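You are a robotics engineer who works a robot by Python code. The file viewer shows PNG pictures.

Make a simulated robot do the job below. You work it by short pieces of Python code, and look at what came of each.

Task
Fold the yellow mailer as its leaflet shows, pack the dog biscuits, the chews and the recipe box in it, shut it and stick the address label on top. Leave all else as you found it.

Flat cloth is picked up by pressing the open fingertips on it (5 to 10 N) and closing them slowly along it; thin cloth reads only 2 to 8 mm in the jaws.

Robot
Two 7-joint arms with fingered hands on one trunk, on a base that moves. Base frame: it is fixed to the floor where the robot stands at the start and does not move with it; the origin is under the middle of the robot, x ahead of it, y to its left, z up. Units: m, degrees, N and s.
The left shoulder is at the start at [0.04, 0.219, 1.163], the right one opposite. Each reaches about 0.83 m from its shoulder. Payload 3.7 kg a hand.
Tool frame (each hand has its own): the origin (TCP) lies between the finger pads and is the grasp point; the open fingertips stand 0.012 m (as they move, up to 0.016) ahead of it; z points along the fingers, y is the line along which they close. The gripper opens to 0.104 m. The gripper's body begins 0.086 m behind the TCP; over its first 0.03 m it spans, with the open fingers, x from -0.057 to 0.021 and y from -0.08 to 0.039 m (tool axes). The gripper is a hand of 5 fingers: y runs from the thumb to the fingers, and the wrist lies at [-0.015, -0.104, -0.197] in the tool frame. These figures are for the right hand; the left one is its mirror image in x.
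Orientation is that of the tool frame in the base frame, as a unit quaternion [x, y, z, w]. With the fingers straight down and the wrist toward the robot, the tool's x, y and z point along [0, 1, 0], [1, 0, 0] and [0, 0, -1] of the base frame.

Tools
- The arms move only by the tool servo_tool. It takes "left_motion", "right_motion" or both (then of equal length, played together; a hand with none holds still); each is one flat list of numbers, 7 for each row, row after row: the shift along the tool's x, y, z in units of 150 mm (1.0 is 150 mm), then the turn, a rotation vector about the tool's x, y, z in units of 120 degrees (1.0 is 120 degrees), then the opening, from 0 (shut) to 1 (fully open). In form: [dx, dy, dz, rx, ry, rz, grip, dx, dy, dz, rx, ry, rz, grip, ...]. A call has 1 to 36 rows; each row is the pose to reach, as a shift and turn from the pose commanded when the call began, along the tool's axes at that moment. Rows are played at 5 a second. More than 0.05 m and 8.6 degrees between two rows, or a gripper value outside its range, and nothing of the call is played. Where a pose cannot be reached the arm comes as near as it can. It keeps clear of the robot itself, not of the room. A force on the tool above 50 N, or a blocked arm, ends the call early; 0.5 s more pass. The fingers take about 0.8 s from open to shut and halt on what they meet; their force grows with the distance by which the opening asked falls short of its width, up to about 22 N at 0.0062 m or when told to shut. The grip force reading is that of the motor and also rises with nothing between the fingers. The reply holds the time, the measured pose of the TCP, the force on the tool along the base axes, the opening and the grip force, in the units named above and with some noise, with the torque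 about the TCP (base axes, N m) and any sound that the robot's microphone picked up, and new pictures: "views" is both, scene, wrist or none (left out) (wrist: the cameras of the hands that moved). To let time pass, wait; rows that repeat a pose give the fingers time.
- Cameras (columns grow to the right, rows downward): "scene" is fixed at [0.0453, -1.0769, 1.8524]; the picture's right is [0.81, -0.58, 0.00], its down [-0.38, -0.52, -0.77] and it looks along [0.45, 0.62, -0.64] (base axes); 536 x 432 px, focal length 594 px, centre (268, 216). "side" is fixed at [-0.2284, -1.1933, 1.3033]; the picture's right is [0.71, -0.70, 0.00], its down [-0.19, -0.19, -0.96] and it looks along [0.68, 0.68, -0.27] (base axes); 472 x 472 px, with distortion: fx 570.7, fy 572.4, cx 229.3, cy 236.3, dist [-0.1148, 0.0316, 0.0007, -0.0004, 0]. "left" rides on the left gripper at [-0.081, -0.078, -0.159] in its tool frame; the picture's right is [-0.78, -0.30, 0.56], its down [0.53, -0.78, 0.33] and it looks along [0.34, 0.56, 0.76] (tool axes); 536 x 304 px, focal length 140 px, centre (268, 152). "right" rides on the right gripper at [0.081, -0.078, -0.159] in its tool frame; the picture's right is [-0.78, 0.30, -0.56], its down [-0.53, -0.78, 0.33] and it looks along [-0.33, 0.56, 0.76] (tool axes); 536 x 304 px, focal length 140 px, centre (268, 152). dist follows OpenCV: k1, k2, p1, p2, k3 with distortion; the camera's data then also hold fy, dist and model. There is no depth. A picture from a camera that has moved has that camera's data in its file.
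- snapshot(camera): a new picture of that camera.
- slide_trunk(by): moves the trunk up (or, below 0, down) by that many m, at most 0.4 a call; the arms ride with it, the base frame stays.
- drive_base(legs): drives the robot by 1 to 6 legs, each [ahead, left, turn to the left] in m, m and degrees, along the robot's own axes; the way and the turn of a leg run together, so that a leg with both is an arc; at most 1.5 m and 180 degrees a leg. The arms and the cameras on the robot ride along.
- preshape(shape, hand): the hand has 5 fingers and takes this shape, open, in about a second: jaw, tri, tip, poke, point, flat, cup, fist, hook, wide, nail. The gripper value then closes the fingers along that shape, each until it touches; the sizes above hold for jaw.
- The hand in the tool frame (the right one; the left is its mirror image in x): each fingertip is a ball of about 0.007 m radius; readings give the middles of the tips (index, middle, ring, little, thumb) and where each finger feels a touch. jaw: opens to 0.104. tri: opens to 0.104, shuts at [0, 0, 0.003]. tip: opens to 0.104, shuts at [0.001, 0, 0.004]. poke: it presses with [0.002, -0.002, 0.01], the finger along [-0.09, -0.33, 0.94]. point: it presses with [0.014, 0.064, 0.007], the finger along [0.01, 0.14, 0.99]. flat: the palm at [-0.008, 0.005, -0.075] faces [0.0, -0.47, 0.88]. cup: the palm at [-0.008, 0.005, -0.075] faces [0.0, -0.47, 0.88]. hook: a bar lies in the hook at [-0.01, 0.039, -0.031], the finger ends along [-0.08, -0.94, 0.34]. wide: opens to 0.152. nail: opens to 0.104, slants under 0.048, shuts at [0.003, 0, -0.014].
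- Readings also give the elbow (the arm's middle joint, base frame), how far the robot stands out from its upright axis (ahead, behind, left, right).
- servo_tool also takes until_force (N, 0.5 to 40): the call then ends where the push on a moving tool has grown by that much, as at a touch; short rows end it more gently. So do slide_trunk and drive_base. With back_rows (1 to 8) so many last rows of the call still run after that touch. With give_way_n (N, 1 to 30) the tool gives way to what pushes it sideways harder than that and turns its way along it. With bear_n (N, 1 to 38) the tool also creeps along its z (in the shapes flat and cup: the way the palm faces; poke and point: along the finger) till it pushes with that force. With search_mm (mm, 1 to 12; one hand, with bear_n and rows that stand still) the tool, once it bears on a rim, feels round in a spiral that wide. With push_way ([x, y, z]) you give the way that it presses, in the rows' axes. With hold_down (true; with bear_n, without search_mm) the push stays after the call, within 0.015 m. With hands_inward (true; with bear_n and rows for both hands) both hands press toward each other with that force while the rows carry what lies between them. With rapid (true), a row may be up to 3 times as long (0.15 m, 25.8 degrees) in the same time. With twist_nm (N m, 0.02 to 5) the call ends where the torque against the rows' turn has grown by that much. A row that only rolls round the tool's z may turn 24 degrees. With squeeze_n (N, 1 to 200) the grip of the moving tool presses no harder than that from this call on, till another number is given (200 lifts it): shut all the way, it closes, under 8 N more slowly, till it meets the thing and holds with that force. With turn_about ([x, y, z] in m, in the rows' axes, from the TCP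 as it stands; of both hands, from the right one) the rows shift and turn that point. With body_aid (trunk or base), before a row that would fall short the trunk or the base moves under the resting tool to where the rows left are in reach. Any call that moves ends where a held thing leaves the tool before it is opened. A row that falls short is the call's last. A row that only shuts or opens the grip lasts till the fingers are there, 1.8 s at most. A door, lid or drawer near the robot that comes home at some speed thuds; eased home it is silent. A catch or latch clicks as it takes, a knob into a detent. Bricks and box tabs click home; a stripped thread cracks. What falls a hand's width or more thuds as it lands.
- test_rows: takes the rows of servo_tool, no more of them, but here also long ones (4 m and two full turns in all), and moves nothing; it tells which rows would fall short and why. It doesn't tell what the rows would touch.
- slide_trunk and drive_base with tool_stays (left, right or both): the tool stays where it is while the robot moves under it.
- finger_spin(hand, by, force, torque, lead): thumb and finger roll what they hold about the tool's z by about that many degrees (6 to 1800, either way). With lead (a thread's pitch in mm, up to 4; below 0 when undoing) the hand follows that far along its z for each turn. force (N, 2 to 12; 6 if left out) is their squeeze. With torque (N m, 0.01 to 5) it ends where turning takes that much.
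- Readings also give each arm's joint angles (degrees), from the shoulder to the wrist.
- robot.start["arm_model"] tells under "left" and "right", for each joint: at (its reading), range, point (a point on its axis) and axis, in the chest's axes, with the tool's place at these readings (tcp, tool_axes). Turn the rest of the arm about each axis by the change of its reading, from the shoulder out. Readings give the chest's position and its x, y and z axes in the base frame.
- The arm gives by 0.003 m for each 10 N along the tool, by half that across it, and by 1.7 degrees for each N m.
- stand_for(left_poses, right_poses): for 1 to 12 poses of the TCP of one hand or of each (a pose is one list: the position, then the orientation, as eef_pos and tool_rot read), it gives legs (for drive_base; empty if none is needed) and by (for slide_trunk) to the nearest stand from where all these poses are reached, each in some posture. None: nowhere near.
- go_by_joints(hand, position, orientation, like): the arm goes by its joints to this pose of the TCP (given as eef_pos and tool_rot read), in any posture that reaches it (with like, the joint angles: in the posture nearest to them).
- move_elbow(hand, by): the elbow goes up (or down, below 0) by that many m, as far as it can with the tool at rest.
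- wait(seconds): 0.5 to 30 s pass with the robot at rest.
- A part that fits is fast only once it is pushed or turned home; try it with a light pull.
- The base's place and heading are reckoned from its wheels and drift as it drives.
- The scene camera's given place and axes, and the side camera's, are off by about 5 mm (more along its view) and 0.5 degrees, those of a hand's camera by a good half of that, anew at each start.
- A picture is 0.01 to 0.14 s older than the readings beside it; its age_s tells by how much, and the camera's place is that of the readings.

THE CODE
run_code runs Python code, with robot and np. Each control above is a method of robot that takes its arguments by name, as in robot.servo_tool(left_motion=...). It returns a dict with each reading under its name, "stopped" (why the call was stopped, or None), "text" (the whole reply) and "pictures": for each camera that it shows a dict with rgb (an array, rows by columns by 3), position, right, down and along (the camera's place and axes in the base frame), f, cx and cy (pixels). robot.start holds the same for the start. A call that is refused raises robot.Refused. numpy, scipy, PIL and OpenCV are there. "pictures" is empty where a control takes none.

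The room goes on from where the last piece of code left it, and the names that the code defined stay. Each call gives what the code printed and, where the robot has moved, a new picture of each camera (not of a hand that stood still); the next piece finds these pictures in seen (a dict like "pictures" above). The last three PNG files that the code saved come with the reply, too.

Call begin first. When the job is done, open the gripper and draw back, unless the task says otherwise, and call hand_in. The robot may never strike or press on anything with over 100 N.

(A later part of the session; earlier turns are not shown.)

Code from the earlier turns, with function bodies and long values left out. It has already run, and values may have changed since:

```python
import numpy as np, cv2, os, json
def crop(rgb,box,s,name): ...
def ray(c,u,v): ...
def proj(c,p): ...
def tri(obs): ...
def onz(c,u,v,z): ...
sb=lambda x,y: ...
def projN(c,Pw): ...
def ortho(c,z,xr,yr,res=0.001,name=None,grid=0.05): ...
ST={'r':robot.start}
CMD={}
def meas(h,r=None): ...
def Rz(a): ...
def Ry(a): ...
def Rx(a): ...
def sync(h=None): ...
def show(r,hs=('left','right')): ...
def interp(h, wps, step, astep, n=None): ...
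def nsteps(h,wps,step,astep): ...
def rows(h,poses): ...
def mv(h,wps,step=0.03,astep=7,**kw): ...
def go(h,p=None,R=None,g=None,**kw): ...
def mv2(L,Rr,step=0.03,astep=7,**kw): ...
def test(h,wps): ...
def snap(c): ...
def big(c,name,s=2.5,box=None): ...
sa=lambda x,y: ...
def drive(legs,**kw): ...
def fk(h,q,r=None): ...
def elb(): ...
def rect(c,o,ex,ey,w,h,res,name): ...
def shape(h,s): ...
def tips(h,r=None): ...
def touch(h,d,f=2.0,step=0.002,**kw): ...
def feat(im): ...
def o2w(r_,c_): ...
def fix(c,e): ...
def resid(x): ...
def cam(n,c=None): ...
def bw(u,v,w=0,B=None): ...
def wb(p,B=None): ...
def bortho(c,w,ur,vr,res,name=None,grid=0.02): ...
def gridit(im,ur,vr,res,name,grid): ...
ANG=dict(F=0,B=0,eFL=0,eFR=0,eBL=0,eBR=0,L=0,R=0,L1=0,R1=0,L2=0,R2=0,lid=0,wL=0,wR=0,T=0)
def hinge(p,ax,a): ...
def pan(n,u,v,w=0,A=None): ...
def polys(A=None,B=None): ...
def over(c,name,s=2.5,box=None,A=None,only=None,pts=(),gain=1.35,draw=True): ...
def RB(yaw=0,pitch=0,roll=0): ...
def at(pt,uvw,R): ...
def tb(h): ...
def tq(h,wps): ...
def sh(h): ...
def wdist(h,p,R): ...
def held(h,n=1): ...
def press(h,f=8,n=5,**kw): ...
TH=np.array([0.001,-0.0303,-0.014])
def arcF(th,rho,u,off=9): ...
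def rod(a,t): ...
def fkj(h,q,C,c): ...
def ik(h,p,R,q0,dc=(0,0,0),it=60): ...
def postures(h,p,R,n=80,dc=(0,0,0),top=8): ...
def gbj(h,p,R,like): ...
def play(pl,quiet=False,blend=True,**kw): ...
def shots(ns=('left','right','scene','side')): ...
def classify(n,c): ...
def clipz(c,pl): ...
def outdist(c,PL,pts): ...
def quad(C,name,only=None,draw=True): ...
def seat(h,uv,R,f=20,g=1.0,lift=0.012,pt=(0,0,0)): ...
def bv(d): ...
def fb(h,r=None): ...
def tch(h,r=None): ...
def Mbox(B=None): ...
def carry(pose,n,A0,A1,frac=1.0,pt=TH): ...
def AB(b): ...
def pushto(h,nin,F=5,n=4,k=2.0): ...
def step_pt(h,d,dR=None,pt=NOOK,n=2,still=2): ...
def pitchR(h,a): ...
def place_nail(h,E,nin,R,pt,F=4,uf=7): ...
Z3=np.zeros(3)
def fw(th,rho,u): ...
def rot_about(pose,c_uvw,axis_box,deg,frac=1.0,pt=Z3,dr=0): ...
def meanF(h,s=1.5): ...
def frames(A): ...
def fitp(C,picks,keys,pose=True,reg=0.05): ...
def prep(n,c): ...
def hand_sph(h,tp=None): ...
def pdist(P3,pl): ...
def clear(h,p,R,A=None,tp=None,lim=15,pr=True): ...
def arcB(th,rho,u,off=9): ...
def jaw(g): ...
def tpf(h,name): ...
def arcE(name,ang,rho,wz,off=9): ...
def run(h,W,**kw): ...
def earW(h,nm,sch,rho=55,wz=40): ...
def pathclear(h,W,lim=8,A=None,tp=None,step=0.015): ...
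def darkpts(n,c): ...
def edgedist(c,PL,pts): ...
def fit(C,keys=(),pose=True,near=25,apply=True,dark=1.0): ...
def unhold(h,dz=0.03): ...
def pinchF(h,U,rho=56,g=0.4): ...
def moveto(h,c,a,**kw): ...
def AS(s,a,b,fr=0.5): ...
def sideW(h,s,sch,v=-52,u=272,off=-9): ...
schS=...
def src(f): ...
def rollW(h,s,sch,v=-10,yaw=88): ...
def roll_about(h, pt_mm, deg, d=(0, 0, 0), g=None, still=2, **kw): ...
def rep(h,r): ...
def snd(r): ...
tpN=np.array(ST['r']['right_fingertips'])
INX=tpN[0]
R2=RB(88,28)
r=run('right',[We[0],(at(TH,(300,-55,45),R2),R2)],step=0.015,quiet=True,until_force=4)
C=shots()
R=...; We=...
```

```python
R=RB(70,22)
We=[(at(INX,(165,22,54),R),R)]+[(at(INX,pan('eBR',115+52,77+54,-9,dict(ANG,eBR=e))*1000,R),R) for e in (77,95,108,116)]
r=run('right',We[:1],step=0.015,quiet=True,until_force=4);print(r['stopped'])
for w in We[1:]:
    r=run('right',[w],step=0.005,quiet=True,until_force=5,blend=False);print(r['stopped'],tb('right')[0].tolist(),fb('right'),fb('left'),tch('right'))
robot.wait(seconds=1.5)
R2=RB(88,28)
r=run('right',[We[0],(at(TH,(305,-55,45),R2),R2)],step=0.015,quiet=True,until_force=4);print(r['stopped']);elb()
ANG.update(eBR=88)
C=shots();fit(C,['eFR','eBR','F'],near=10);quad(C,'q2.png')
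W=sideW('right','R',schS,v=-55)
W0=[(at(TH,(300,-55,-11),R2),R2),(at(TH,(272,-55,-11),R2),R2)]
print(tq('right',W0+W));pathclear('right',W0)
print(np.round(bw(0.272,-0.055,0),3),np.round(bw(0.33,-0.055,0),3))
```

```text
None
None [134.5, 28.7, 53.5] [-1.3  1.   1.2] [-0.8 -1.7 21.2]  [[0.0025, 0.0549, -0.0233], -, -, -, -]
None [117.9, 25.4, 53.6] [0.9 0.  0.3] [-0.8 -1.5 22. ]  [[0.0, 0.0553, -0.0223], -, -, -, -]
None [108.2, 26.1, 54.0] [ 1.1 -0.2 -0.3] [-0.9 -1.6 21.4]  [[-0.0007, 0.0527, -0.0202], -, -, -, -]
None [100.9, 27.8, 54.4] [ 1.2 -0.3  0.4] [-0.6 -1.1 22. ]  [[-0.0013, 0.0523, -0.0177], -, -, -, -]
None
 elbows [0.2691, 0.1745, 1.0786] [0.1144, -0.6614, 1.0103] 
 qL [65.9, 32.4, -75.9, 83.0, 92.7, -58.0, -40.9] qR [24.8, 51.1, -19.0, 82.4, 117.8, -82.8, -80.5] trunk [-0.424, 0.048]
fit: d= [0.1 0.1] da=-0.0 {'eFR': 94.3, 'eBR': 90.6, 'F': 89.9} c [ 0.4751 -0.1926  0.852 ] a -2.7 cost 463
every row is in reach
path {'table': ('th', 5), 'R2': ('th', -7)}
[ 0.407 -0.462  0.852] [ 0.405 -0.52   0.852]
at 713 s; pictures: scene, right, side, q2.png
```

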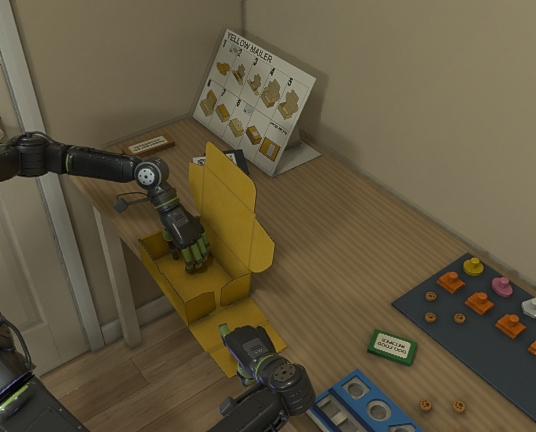

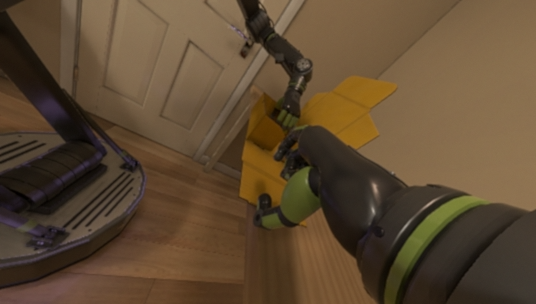

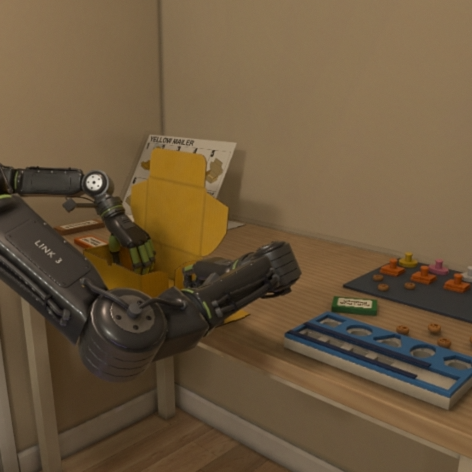

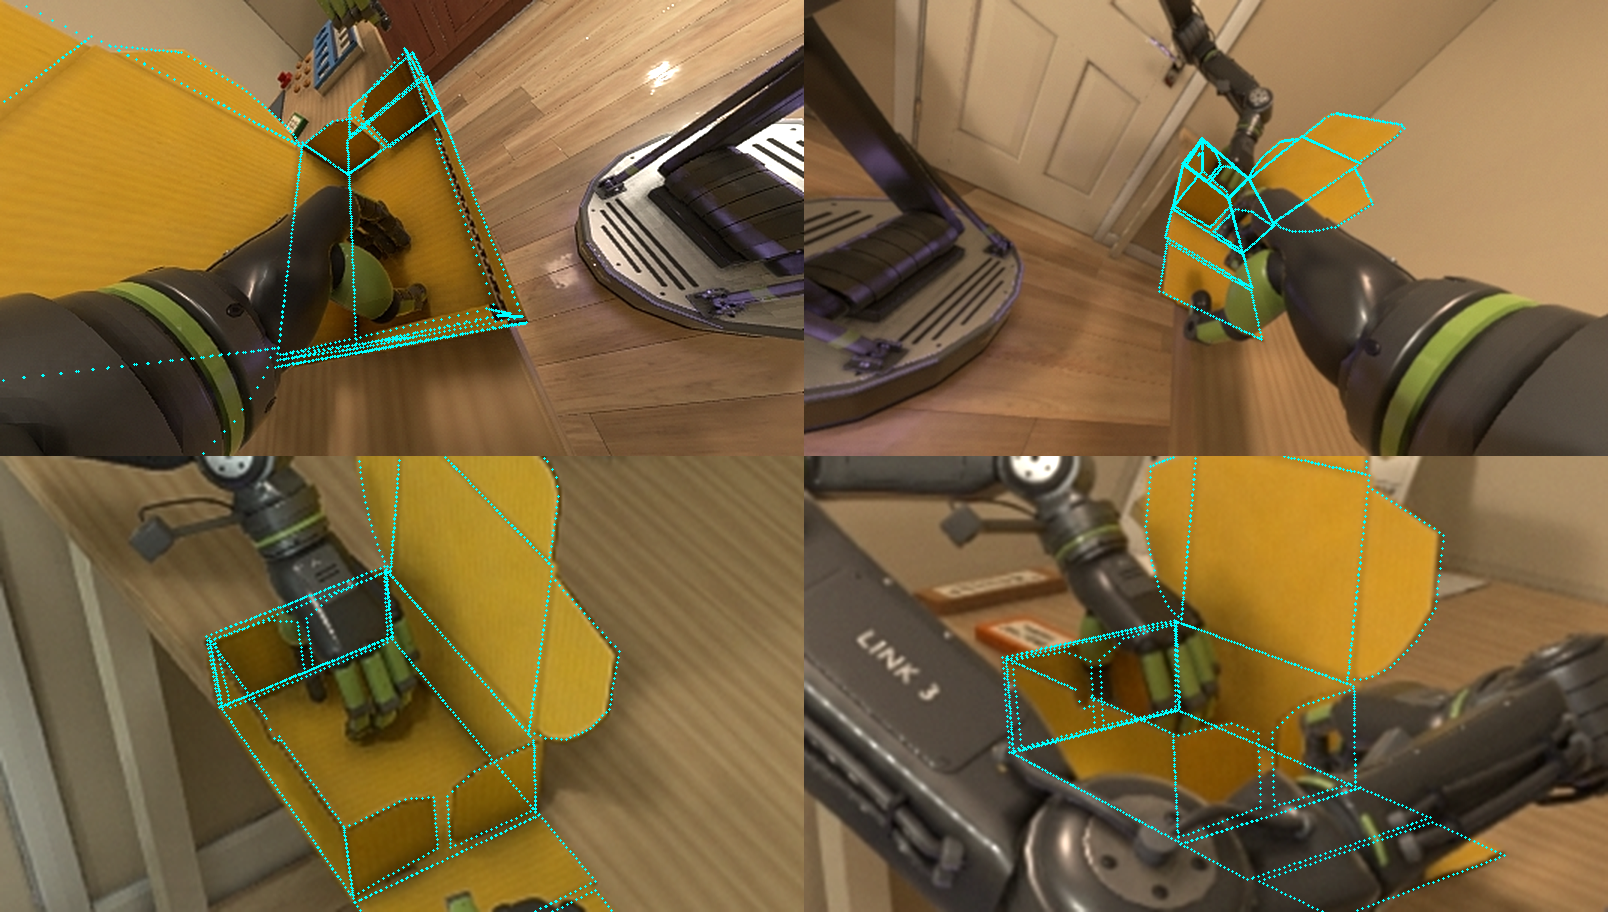

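```python
R2=RB(88,28)
r=run('right',[(at(TH,(302,-56,10),R2),R2)],step=0.01,quiet=True,until_force=3);print(r['stopped'],tb('right')[4])
r=run('right',[(at(TH,(300,-56,-12),R2),R2)],step=0.006,quiet=True,until_force=3);print(r['stopped'],tb('right')[[0,4]].tolist(),tch('right'))
r=run('right',[(at(TH,(272,-56,-12),R2),R2)],step=0.005,quiet=True,until_force=3);print(r['stopped'],tb('right')[[0,4]].tolist(),tch('right'))
for i in (0,1,2,3):
    r=run('right',[W[i]],step=0.006,until_force=6,quiet=True,blend=False);print(i,r['stopped'],tb('right')[4],fb('right'),fb('left'),tch('right'))
    if r['stopped']:break
ANG.update(AS('R',*schS[i][:2]))
C=shots();quad(C,'q2.png',only=['R','R1','R2','F','B'])
```

```text
None [303.8 -55.7   9.2]
None [[244.8, -54.3, 17.7], [299.2, -57.0, -11.1]] -
None [[218.6, -53.3, 15.8], [273.0, -55.9, -13.0]] -
0 None [272.8 -54.7  -9. ] [ 0.5  0.5 -0.5] [-2.1 -1.7 21.1] -
1 None [273.6 -54.4  18.5] [ 0.2  0.4 -0.9] [-1.5 -2.2 22.4]  [-, -, -, -, [0.0005, -0.026, -0.0192]]
2 None [264.3 -54.6  51.4] [-0.3 -0.3 -2. ] [-0.2 -1.2 21.7]  [-, -, -, -, [0.0004, -0.0248, -0.0185]]
3 None [240.9 -54.9  88.4] [ 0.6 -0.6 -0.3] [-1.2 -0.5 21.3]  [-, -, -, -, [0.0009, -0.0256, -0.0154]]
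at 724 s; pictures: scene, right, side, q2.png
```

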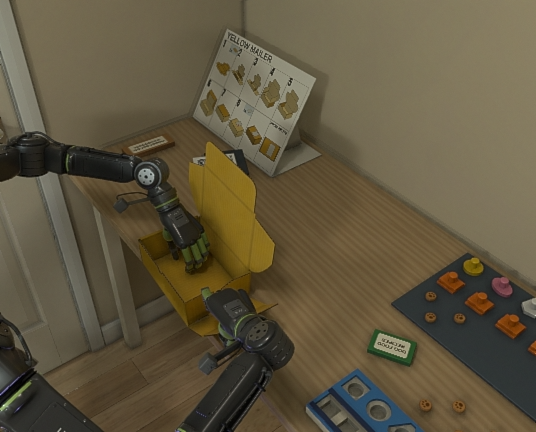

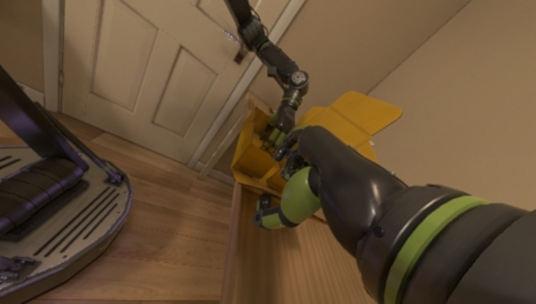

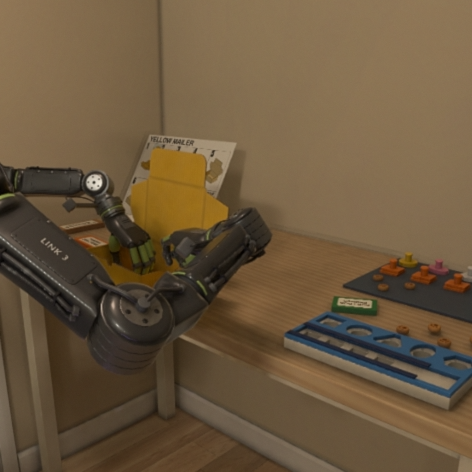

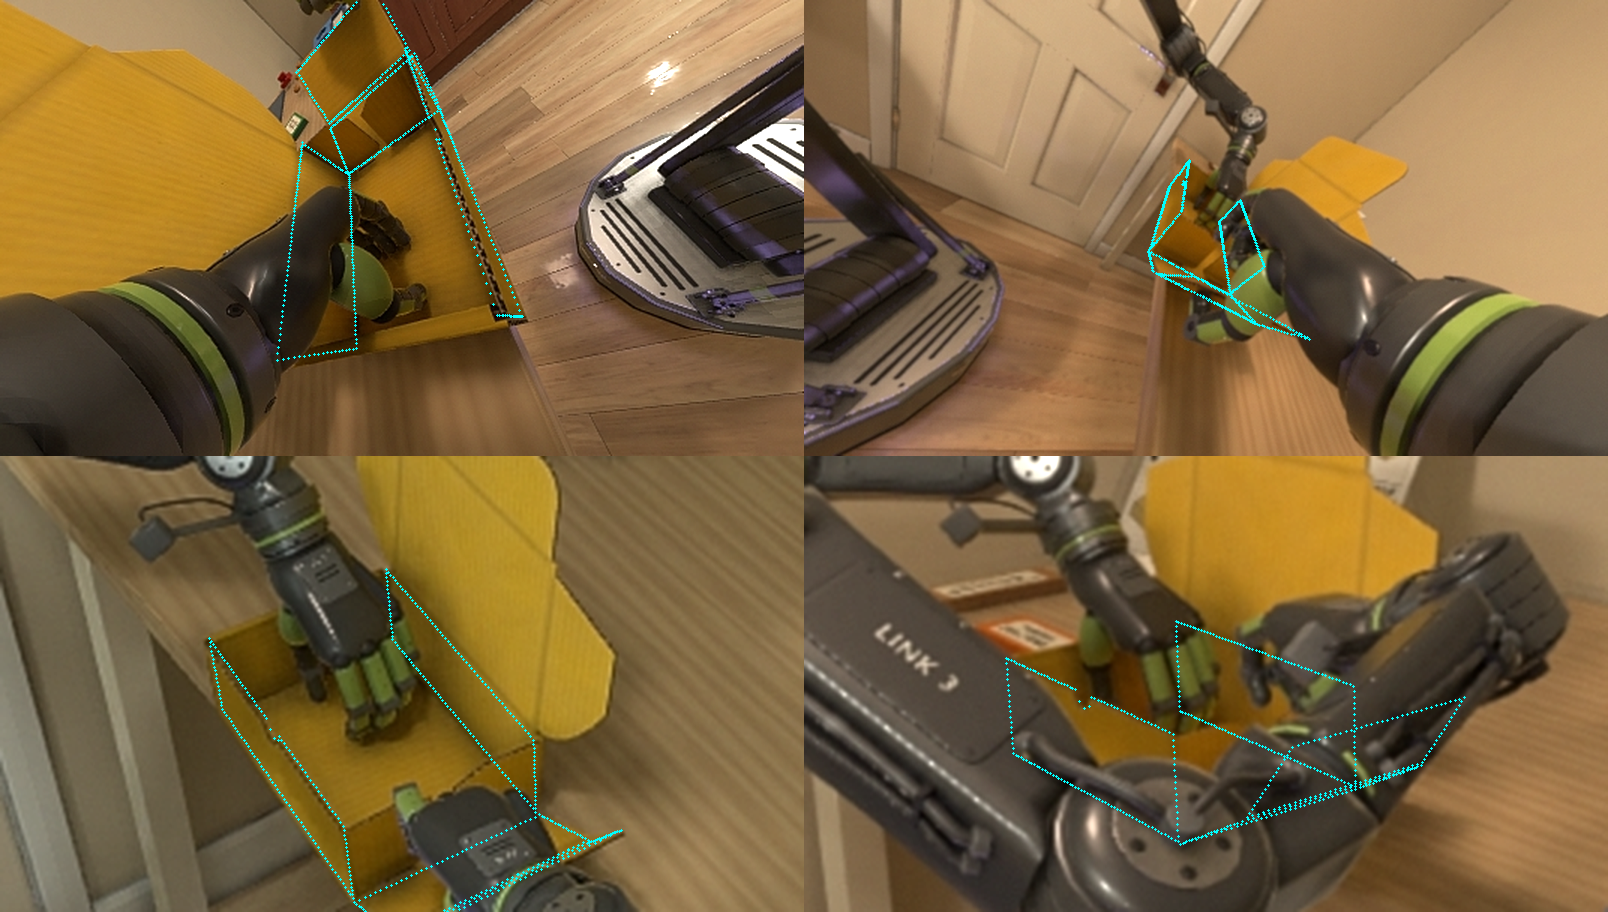

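```python
W=sideW('right','R',schS,v=-52)
for i in (4,5,6,7):
    r=run('right',[W[i]],step=0.008,until_force=6,quiet=True,blend=False);print(i,r['stopped'],tb('right')[4],fb('right'),fb('left'),tch('right'))
    if r['stopped']:break
ANG.update(AS('R',*schS[i][:2]))
C=shots();quad(C,'q2.png',only=['R','R1','R2','F','B']);elb()
```

```text
4 None [206.9 -51.5 117.9] [ 0.3 -0.9 -0.5] [-1.7 -1.1 21.9]  [-, -, -, -, [0.0006, -0.0244, -0.0139]]
5 None [172.1 -52.6 136.2] [ 0.8 -0.9  0. ] [-0.8 -0.8 22.8]  [-, -, -, -, [-0.0001, -0.025, -0.0079]]
6 None [135.2 -50.9 144.1] [ 1.8 -0.5 -0.5] [-1.  -1.4 21.5]  [-, -, -, -, [-0.0018, -0.0261, -0.0063]]
7 None [ 94.6 -51.8 142.8] [ 1.3  0.7 -0.4] [-1.1 -2.1 22.5]  [-, -, -, -, [-0.0023, -0.0257, -0.0064]]
 elbows [0.2673, 0.1732, 1.0795] [0.2171, -0.5903, 1.0146] 
 qL [65.9, 32.4, -75.9, 83.1, 92.7, -58.0, -40.9] qR [46.1, 35.2, -36.9, 102.5, 95.4, -70.3, -39.6] trunk [-0.424, 0.048]
at 732 s; pictures: scene, right, side, q2.png
```

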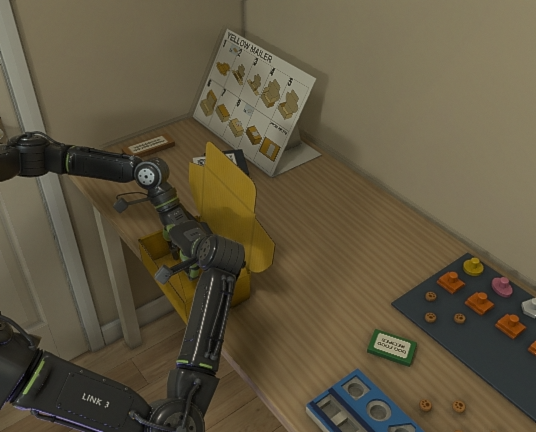

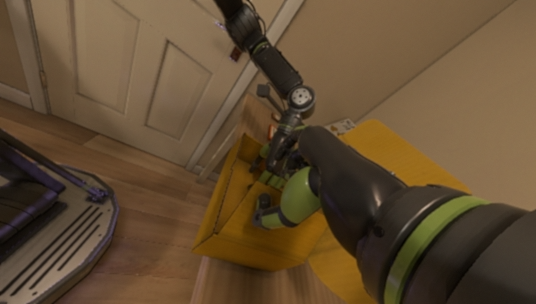

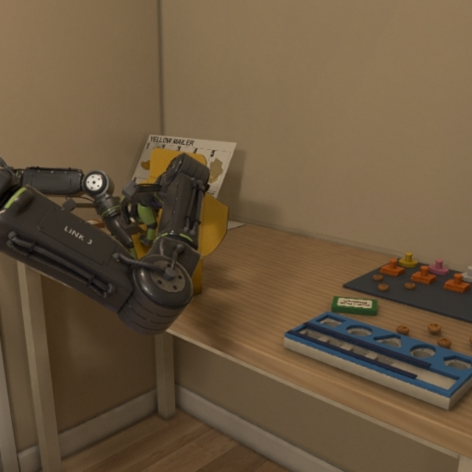

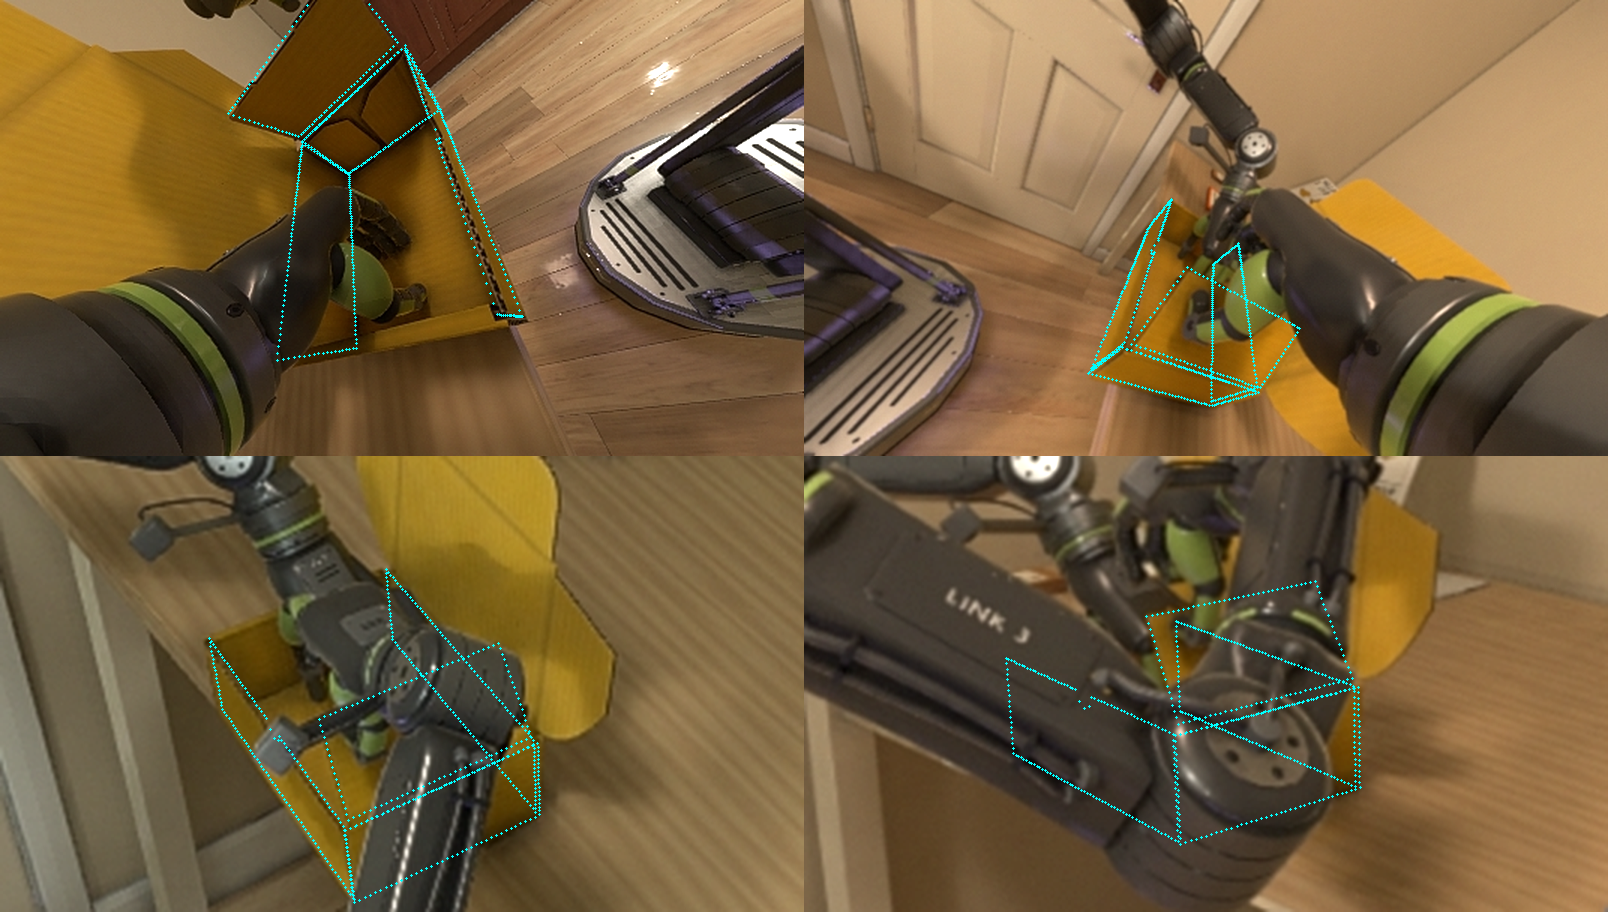

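```python
def hh(h,p,R,tp=None):
    o='left' if h=='right' else 'right';A_=hand_sph(h,tp);B_=hand_sph(o);po,Ro=meas(o)
    PA=p+R.apply(np.array([s[1] for s in A_]));PB=po+Ro.apply(np.array([s[1] for s in B_]))
    D=np.linalg.norm(PA[:,None]-PB[None],axis=2)-np.array([s[2] for s in A_])[:,None]-np.array([s[2] for s in B_])[None]
    i,j=np.unravel_index(D.argmin(),D.shape);return A_[i][0],B_[j][0],round(D[i,j]*1000)
print([hh('right',*w) for w in W[7:]])
for i in (8,9,10):
    r=run('right',[W[i]],step=0.008,until_force=7,quiet=True,blend=False);print(i,r['stopped'],tb('right')[4],fb('right'),fb('left'),tch('right'))
    if r['stopped']:break
ANG.update(AS('R',*schS[i][:2]))
C=shots();quad(C,'q.png',draw=False);elb()
```

```text
[('t0', 'f0', 84), ('t0', 'f0', 62), ('t0', 'f0', 44), ('f3', 'f0', 27), ('f3', 'f0', 12), ('f3', 'f0', 7)]
8 None [ 72.6 -50.1 130.9] [ 1.7 -0.9  1. ] [-1.7 -1.7 22.8]  [-, -, -, -, [-0.0024, -0.0257, -0.0062]]
9 None [ 56.7 -50.2 110.8] [ 2.2 -0.6  2.5] [-1.5 -1.2 21.3]  [-, -, -, -, [-0.0021, -0.0254, -0.0072]]
10 None [ 51.5 -50.2  88.7] [1.  0.  2.1] [-1.7 -1.  20.7]  [-, -, -, -, [-0.0032, -0.0346, -0.0073]]
 elbows [0.2673, 0.1732, 1.0795] [0.2277, -0.5578, 0.9978] 
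 qL [65.9, 32.4, -75.9, 83.1, 92.7, -58.0, -40.9] qR [45.5, 28.9, -44.2, 98.9, 86.0, -67.4, -38.5] trunk [-0.424, 0.048]
at 736 s; pictures: scene, right, side, q.png
```

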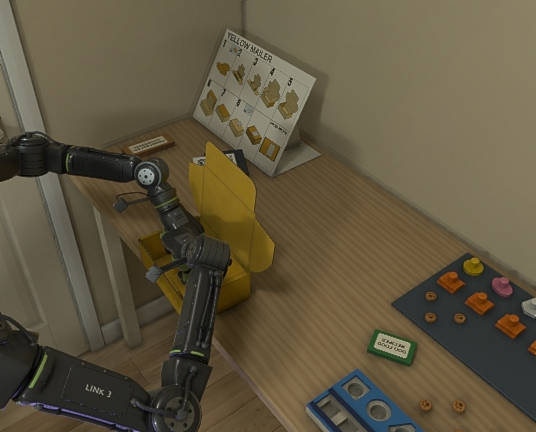

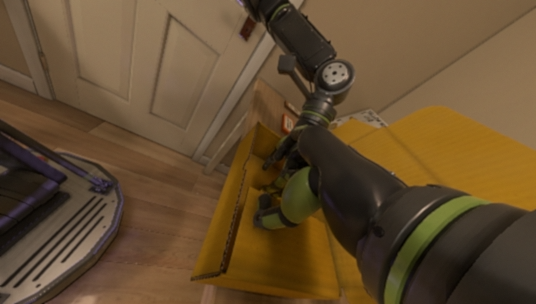

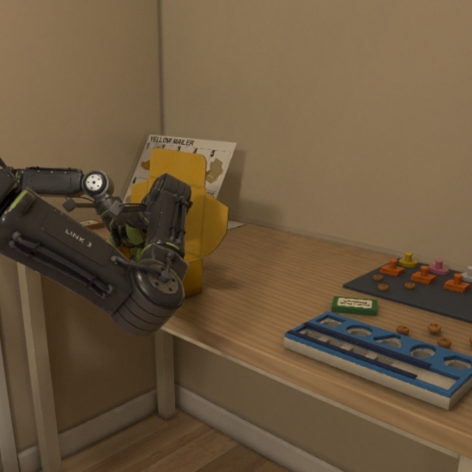

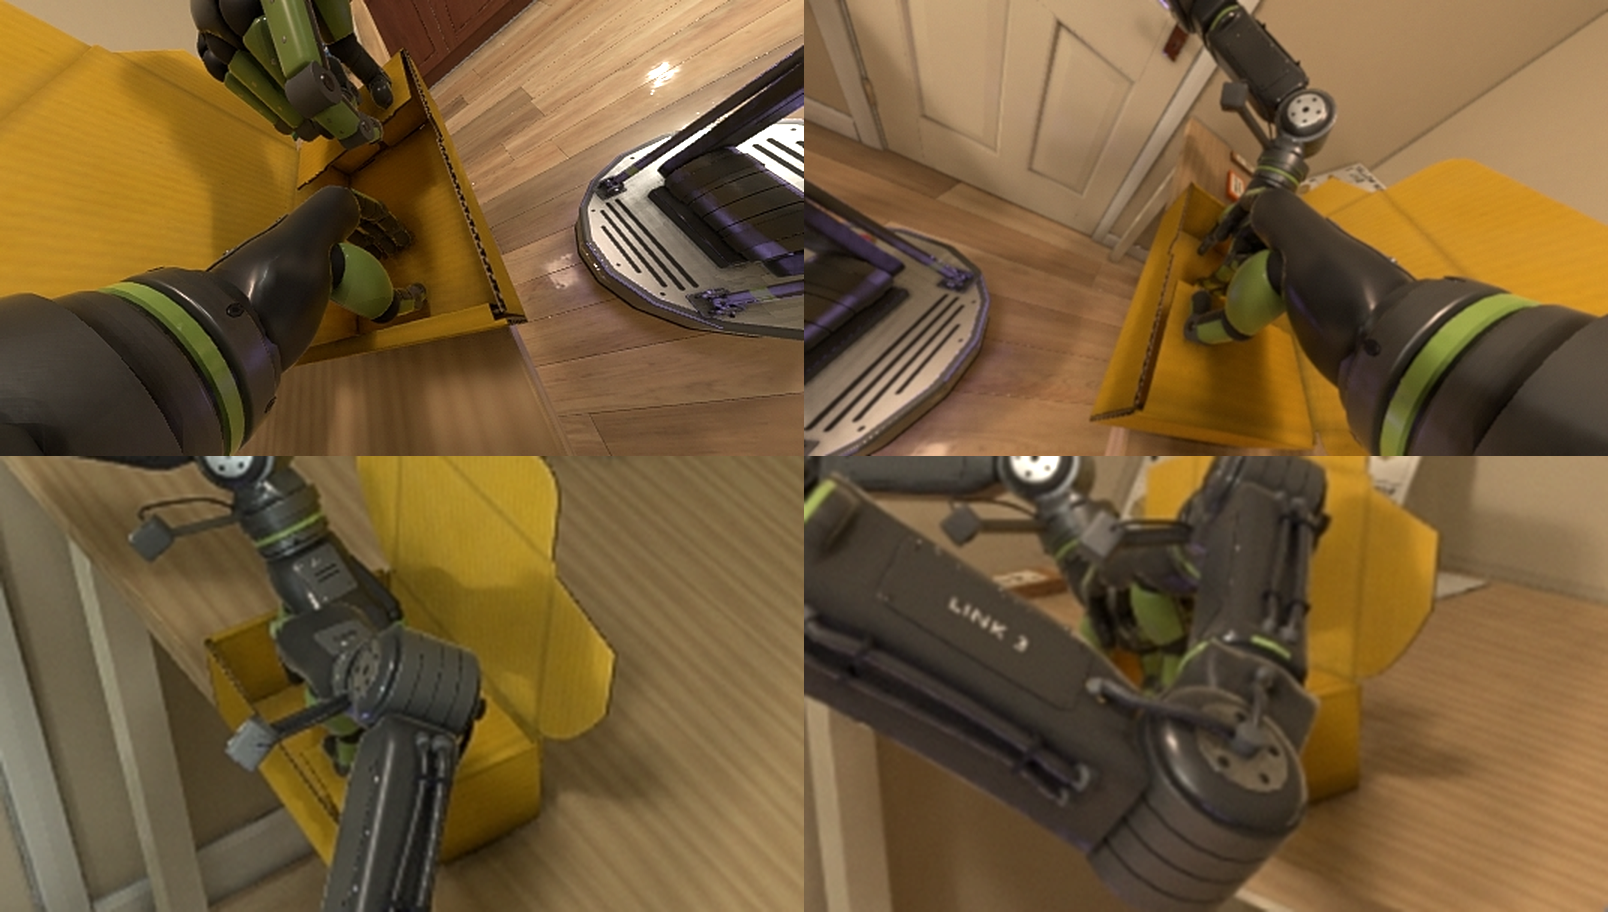

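```python
W2=sideW('right','R',[(91,103,14,88,14),(91,116,16,88,12)],v=-52)
print([hh('right',*w) for w in W2])
for w in W2:
    r=run('right',[w],step=0.006,until_force=7,quiet=True,blend=False);print(r['stopped'],tb('right')[4],fb('right'),fb('left'),tch('right'),tch('left'))
    if r['stopped']:break
ANG.update(AS('R',91,122))
C=shots();quad(C,'q.png',only=['R','R1','R2'])
if not r['stopped']:
    robot.wait(seconds=2)
    for w in (W2[0],W[10],W[9]):
        r=run('right',[w],step=0.008,until_force=8,quiet=True,blend=False);print(r['stopped'],tb('right')[4],fb('right'),tch('right'))
    R=CMD['right'][1];R2=RB(88,28)
    r=run('right',[(at(TH,(80,-52,150),R),R),(at(TH,(110,-45,185),R),R),(at(Z3,(135,-20,185),R2),R2)],step=0.012,until_force=8,quiet=True);print(r['stopped'])
    shape('right','jaw')
    ANG.update(AS('R',70,80))
    C=shots();fit(C,['R','R1'],near=12);quad(C,'q2.png',only=['R','R1','R2','F','B'])
```

```text
[('f3', 'f0', 18), ('f3', 'f0', 14)]
None [ 55.6 -51.2  78. ] [-0.   0.2  2.1] [-0.4 -1.4 21.9]  [-, -, -, -, [-0.0017, -0.0542, -0.0143]]  [[-0.01, 0.0262, 0.011], -, -, -, [-0.0054, -0.0296, 0.0107]]
None [ 59.2 -50.9  67.5] [-2.   0.7  4.4] [-0.3 -0.7 20.8]  [-, -, -, -, [-0.0011, -0.0571, -0.015]]  [[-0.0094, 0.0274, 0.0121], -, -, -, [-0.0049, -0.0285, 0.0113]]
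None [ 57.3 -51.7  76.9] [0.5 0.  2. ]  [-, -, -, -, [-0.0019, -0.057, -0.0137]]
None [ 51.2 -51.5  89.7] [0.3 0.2 0.4]  [-, -, -, -, [0.0, -0.0543, -0.0124]]
None [ 58.2 -50.9 110.2] [ 0.4 -0.3  0.7] -
None
jaw 0.0946 [[0.0051, 0.0562, 0.0031], [-0.0109, 0.0553, 0.0041], [-0.0288, 0.0535, 0.0026], [-0.0433, 0.0478, -0.0147], [0.0012, -0.0573, 0.0019]]
fit: d= [-0.2 -0.1] da=-0.1 {'R': 69.7, 'R1': 39.0} c [ 0.475  -0.1927  0.852 ] a -2.8 cost 623
at 752 s; pictures: scene, right, side, q.png, q2.png
```

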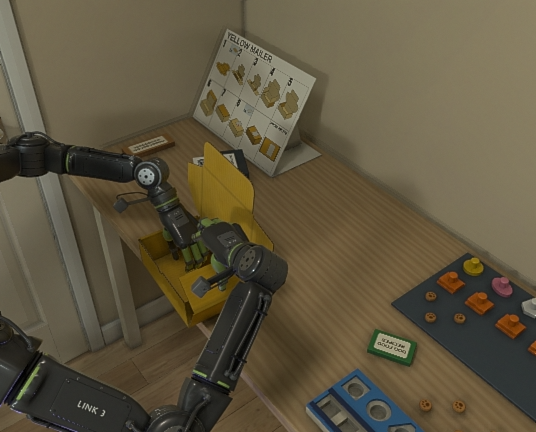

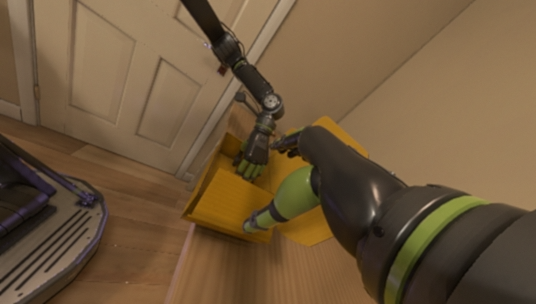

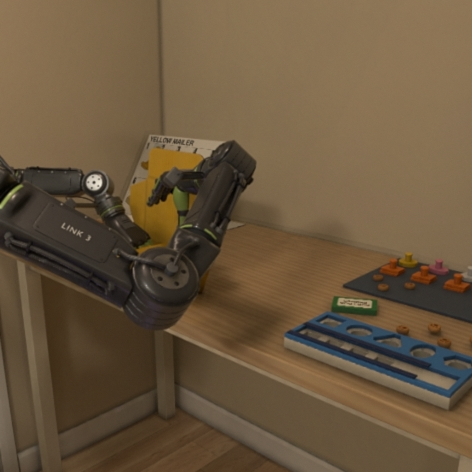

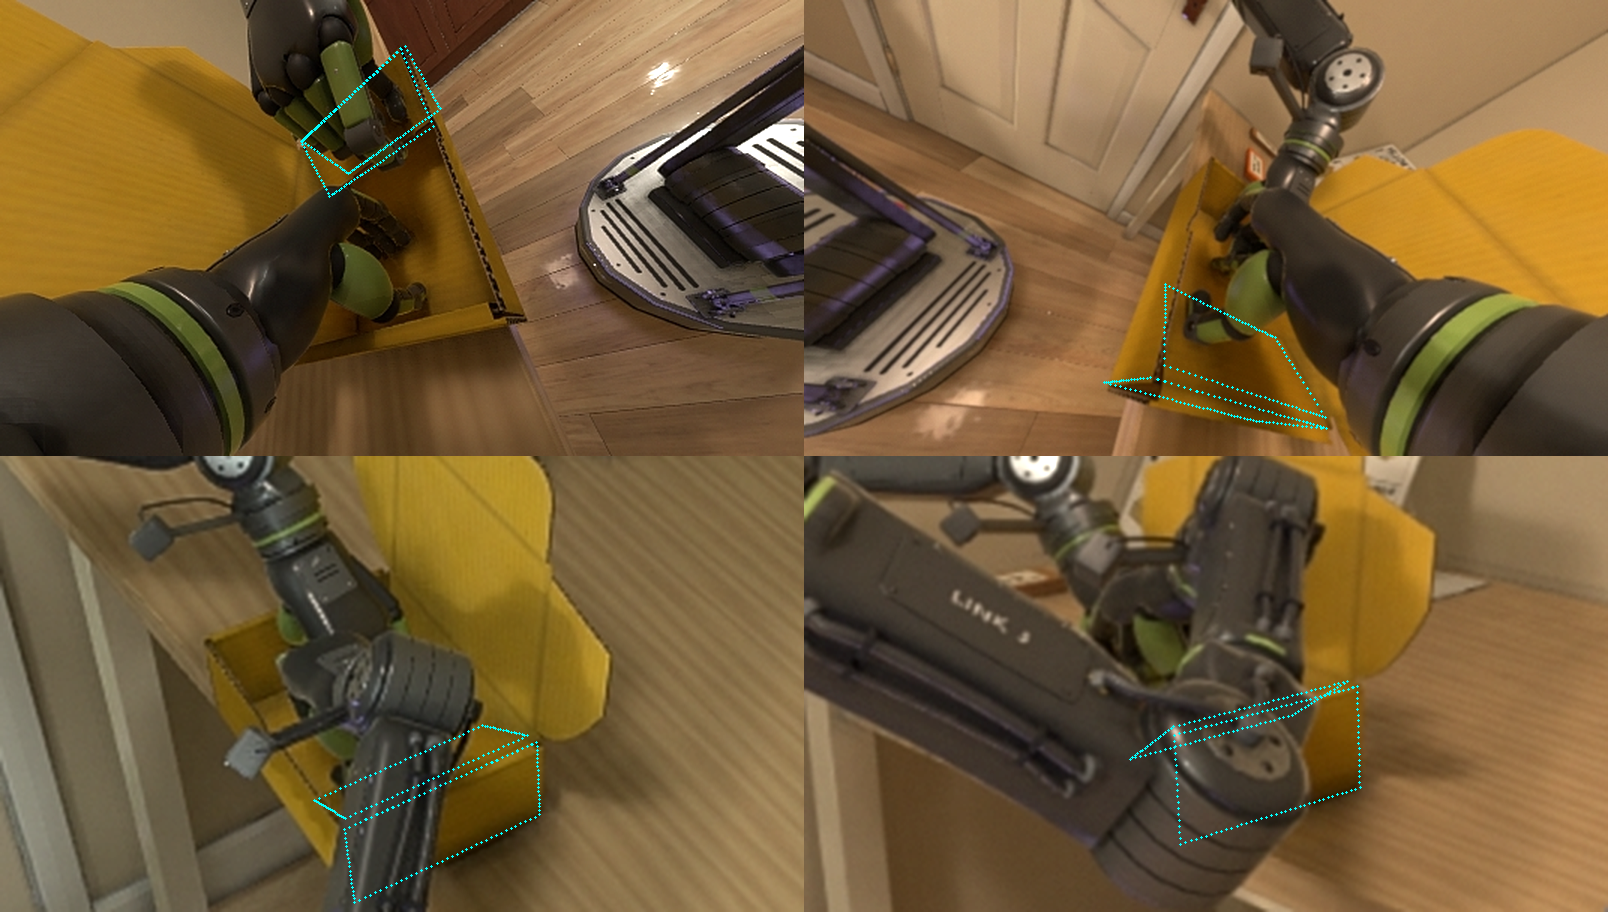

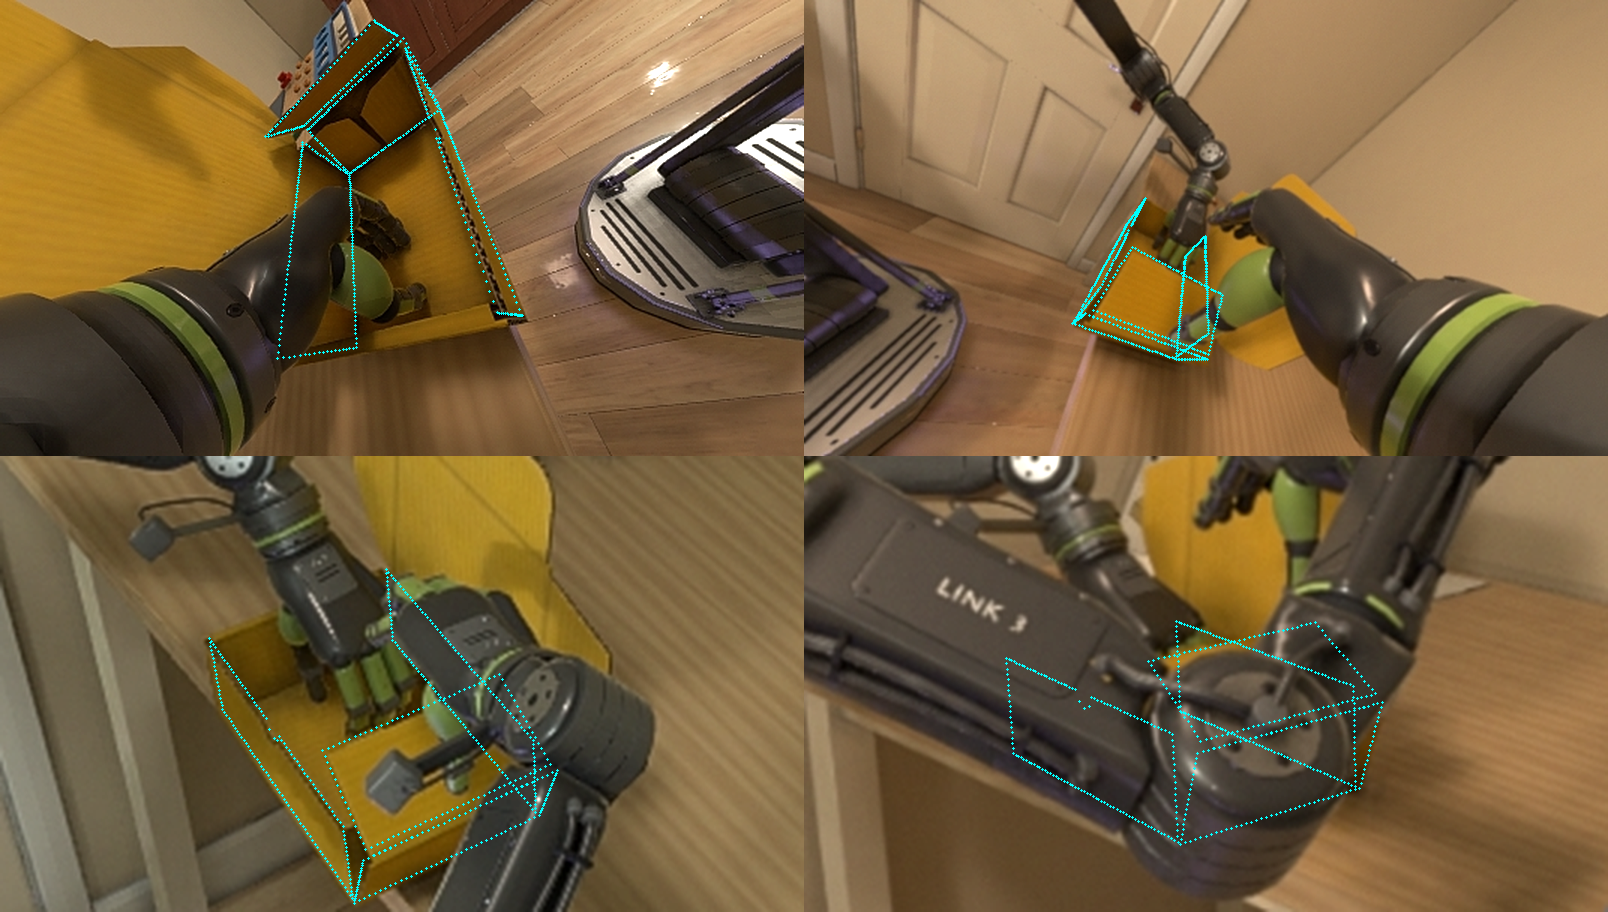

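```python
schR2=[(70,79,66,58,9),(70,81,64,58,0),(80,87,62,58,0),(90,96,58,58,0),(90,120,46,56,0),(90,140,38,54,0),(90,160,30,52,0)]
WR=rollW('right','R',schR2)
p,R,g=WR[0]
W0=[(p+R.apply([0,0,-0.04]),R,0.82),(p,R,0.77)]
print(tq('right',W0+WR));pathclear('right',W0,tp=tpf('right',0.77));print([hh('right',w[0],w[1],tpf('right',w[2])) for w in WR])
r=run('right',W0,step=0.015,until_force=5,quiet=True);print(r['stopped'],tb('right'),tch('right'));elb()
for i in (1,2,3,4):
    r=run('right',[WR[i]],step=0.006,astep=4,until_force=8,quiet=True,blend=False,squeeze_n=200);rep('right',r)
    if r['stopped']:break
ANG.update(AS('R',*schR2[i][:2]))
C=shots();quad(C,'q.png',draw=False)
```

```text
(70, 79) [158. -10.  56.] [103. -10. 124.] D 88 p 51 g 0.71
(70, 81) [149. -10.  57.] [ 97. -10. 115.] D 78 p 48 g 0.61
(80, 87) [139. -10.  59.] [ 74. -10. 103.] D 78 p 34 g 0.61
(90, 96) [128. -10.  58.] [ 55. -10.  85.] D 78 p 20 g 0.60
(90, 120) [128. -10.  46.] [ 60. -10.  60.] D 70 p 12 g 0.52
(90, 140) [128. -10.  38.] [ 71. -10.  44.] D 57 p 6 g 0.41
(90, 160) [128. -10.  30.] [ 86. -10.  32.] D 42 p 3 g 0.26
every row is in reach
path {}
[('t1', 'f0', 111), ('t1', 'f0', 104), ('t1', 'f0', 79), ('t1', 'f0', 58), ('t1', 'f0', 59), ('f3', 'f3', 56), ('f3', 'f3', 58)]
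None [[100.4 -14.7 125.3]
 [100.5   2.4 124.7]
 [103.7  17.8 128. ]
 [116.1  33.1 133.7]
 [161.1 -10.4  53. ]] -
 elbows [0.2675, 0.1738, 1.0778] [0.1665, -0.5762, 0.9609] 
 qL [66.0, 32.4, -75.9, 83.1, 92.7, -58.0, -40.8] qR [29.5, 31.5, -18.6, 77.7, 121.9, -76.6, -80.2] trunk [-0.424, 0.048]
None [[95.0, -14.5, 116.3], [96.1, 1.5, 116.5], [99.3, 18.6, 118.1], [153.6, -10.5, 53.3]] F [1.  0.4 0.3] [-0.6 -2.1 22.6] T [-0.03, -0.01, 0.0] w 0.07 16.9 []
None [[74.6, -14.8, 101.5], [74.4, 2.0, 102.0], [77.2, 18.4, 105.2], [138.8, -11.1, 58.7]] F [0.2 0.3 0.5] [-0.8 -1.2 22.1] T [0.01, -0.02, 0.02] w 0.0636 0.0 []
None [[54.3, -15.0, 82.3], [55.0, 2.1, 82.1], [55.9, 18.3, 86.1], [127.0, -11.7, 56.5]] F [ 0.7 -1.2  0.6] [-1.1 -1.2 22. ] T [0.01, 0.0, 0.04] w 0.063 0.0 []
t=764.5 stop=stopped in row 4 (right hand): the force on the tool changed by as much as was asked; the commanded pose now lies on the row's line, as far along as the tool got
 r p=[ 0.4612 -0.2882  0.9161] dp=[0. 0. 0.] dA=0.0 F=[-0.6, -0.5, 0.0] T=[0.04, 0.0, 0.0] w=0.0510 gf=0.0
  | left_touch: [[-0.01, 0.0277, 0.0108], [0.0068, 0.0247, 0.012], -, -, [-0.0052, -0.0304, 0.0107]]
  | right_touch: [[0.0058, 0.0287, 0.0086], -, -, -, -]
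  | right joints allow a turn about the tool's z of: [190.0, -130.0]
  | stopped in row 4 (right hand): the force on the tool changed by as much as was asked; the commanded pose now lies on the row's line, as far along as the tool got
stopped in row 4 (right hand): the force on the tool changed by as much as was asked; the commanded pose now lies on the row's line, as far along as the tool got [[63.8, -13.3, 67.9], [62.3, 2.9, 68.7], [63.4, 19.1, 71.7], [127.5, -10.2, 53.3]] F [ 0.5 -0.6  0. ] [-0.8 -1.1 22.1] T [0.04, 0.0, 0.0] w 0.051 0.0 ["stopped in row 4 (right hand): the force on the tool changed by as much as was asked; the commanded pose now lies on the row's line, as far along as the tool got"]
at 764 s; pictures: scene, right, side, q.png
```

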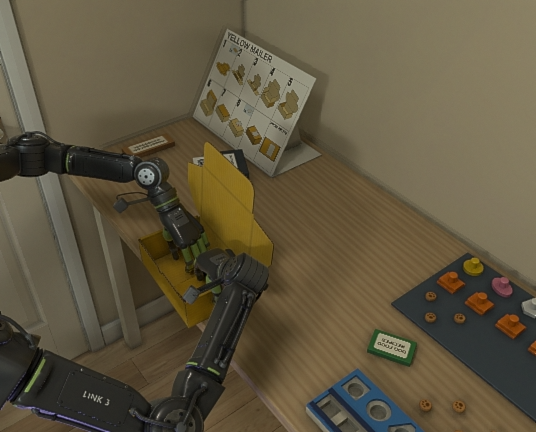

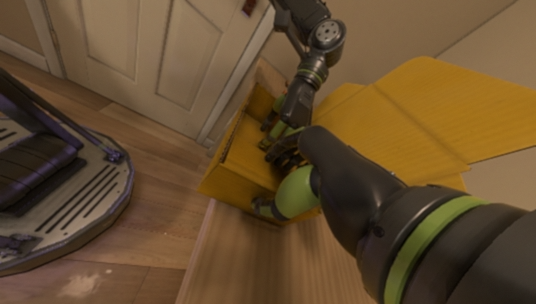

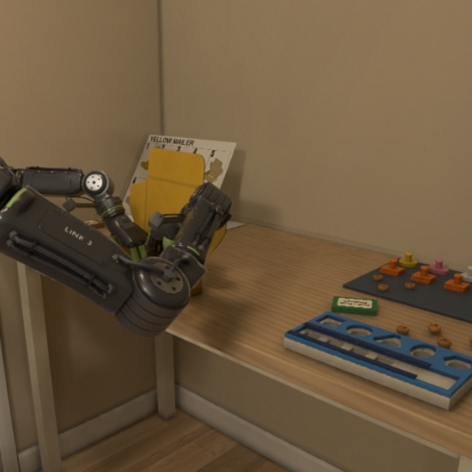

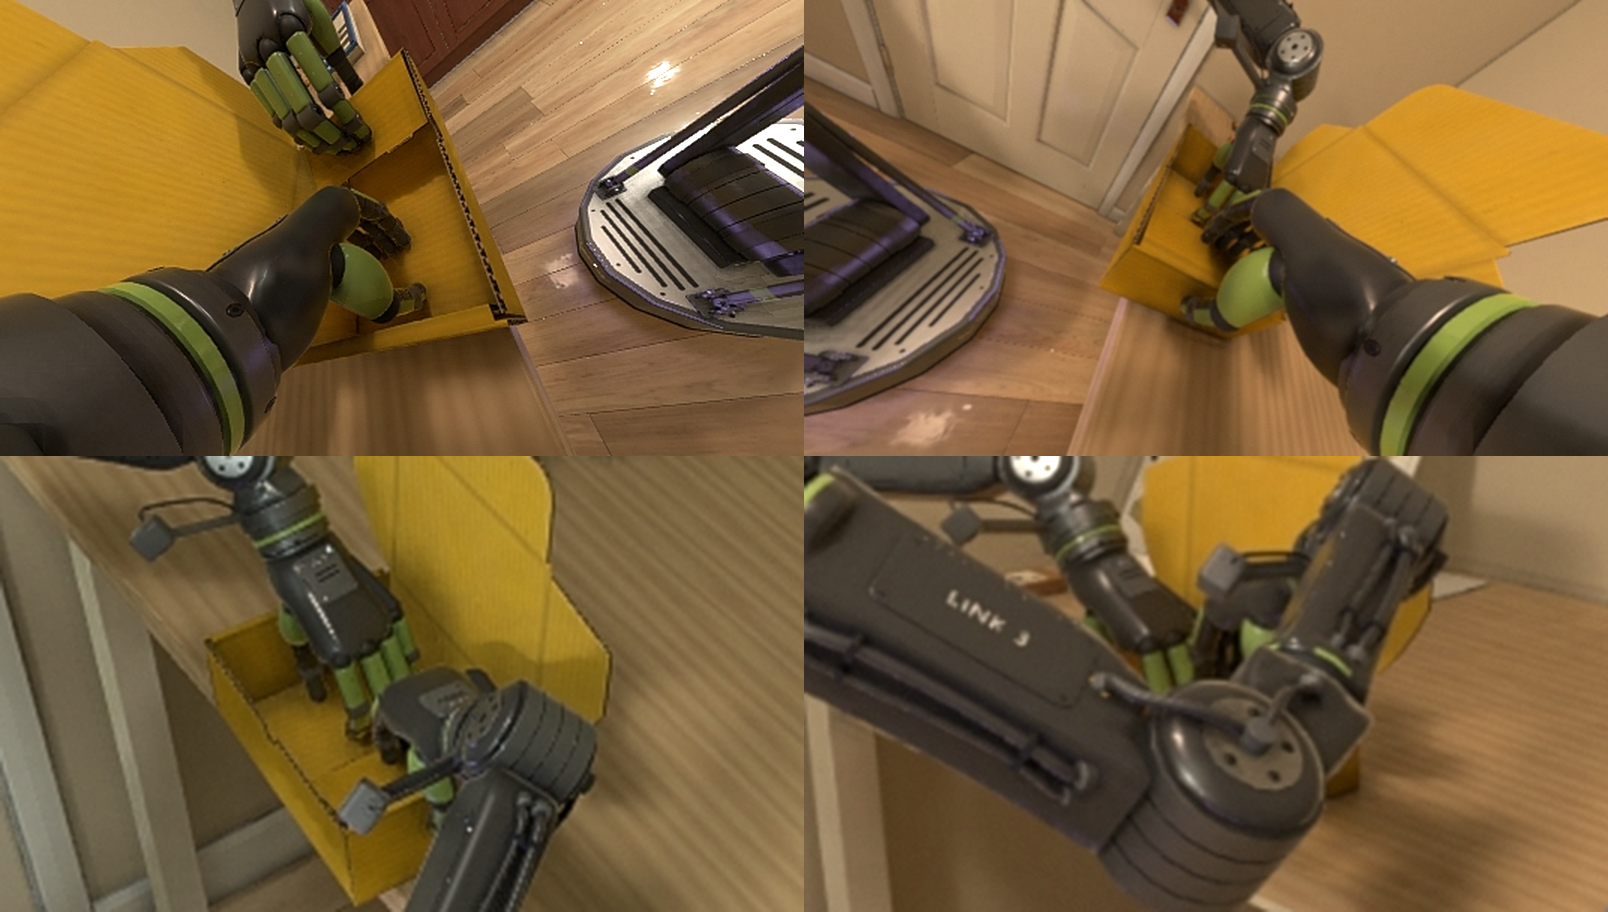

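```python
for i in (4,5,6):
    r=run('right',[WR[i]],step=0.005,astep=4,until_force=12,quiet=True,blend=False);rep('right',r)
    if r['stopped']:break
C=shots();quad(C,'q.png',draw=False)
```

```text
None [[61.7, -14.1, 60.3], [61.1, 3.2, 60.3], [62.4, 18.6, 63.0], [128.0, -11.2, 47.2]] F [1.3 0.6 0.9] [-1.5 -0.9 22.3] T [0.05, -0.01, 0.02] w 0.0524 0.0 []
None [[72.9, -14.0, 42.9], [70.9, 3.1, 43.6], [75.6, 19.0, 46.5], [125.9, -8.8, 39.7]] F [2.2 0.2 2.5] [-0.4 -0.8 21.9] T [-0.03, -0.01, 0.01] w 0.0425 8.6 []
None [[92.1, -14.6, 34.8], [90.5, 2.2, 34.6], [91.4, 19.2, 38.9], [126.4, -9.4, 35.0]] F [5.5 0.1 6.5] [-2.3 -0.7 21.2] T [-0.04, 0.03, -0.01] w 0.0284 13.5 []
at 768 s; pictures: scene, right, side, q.png
```

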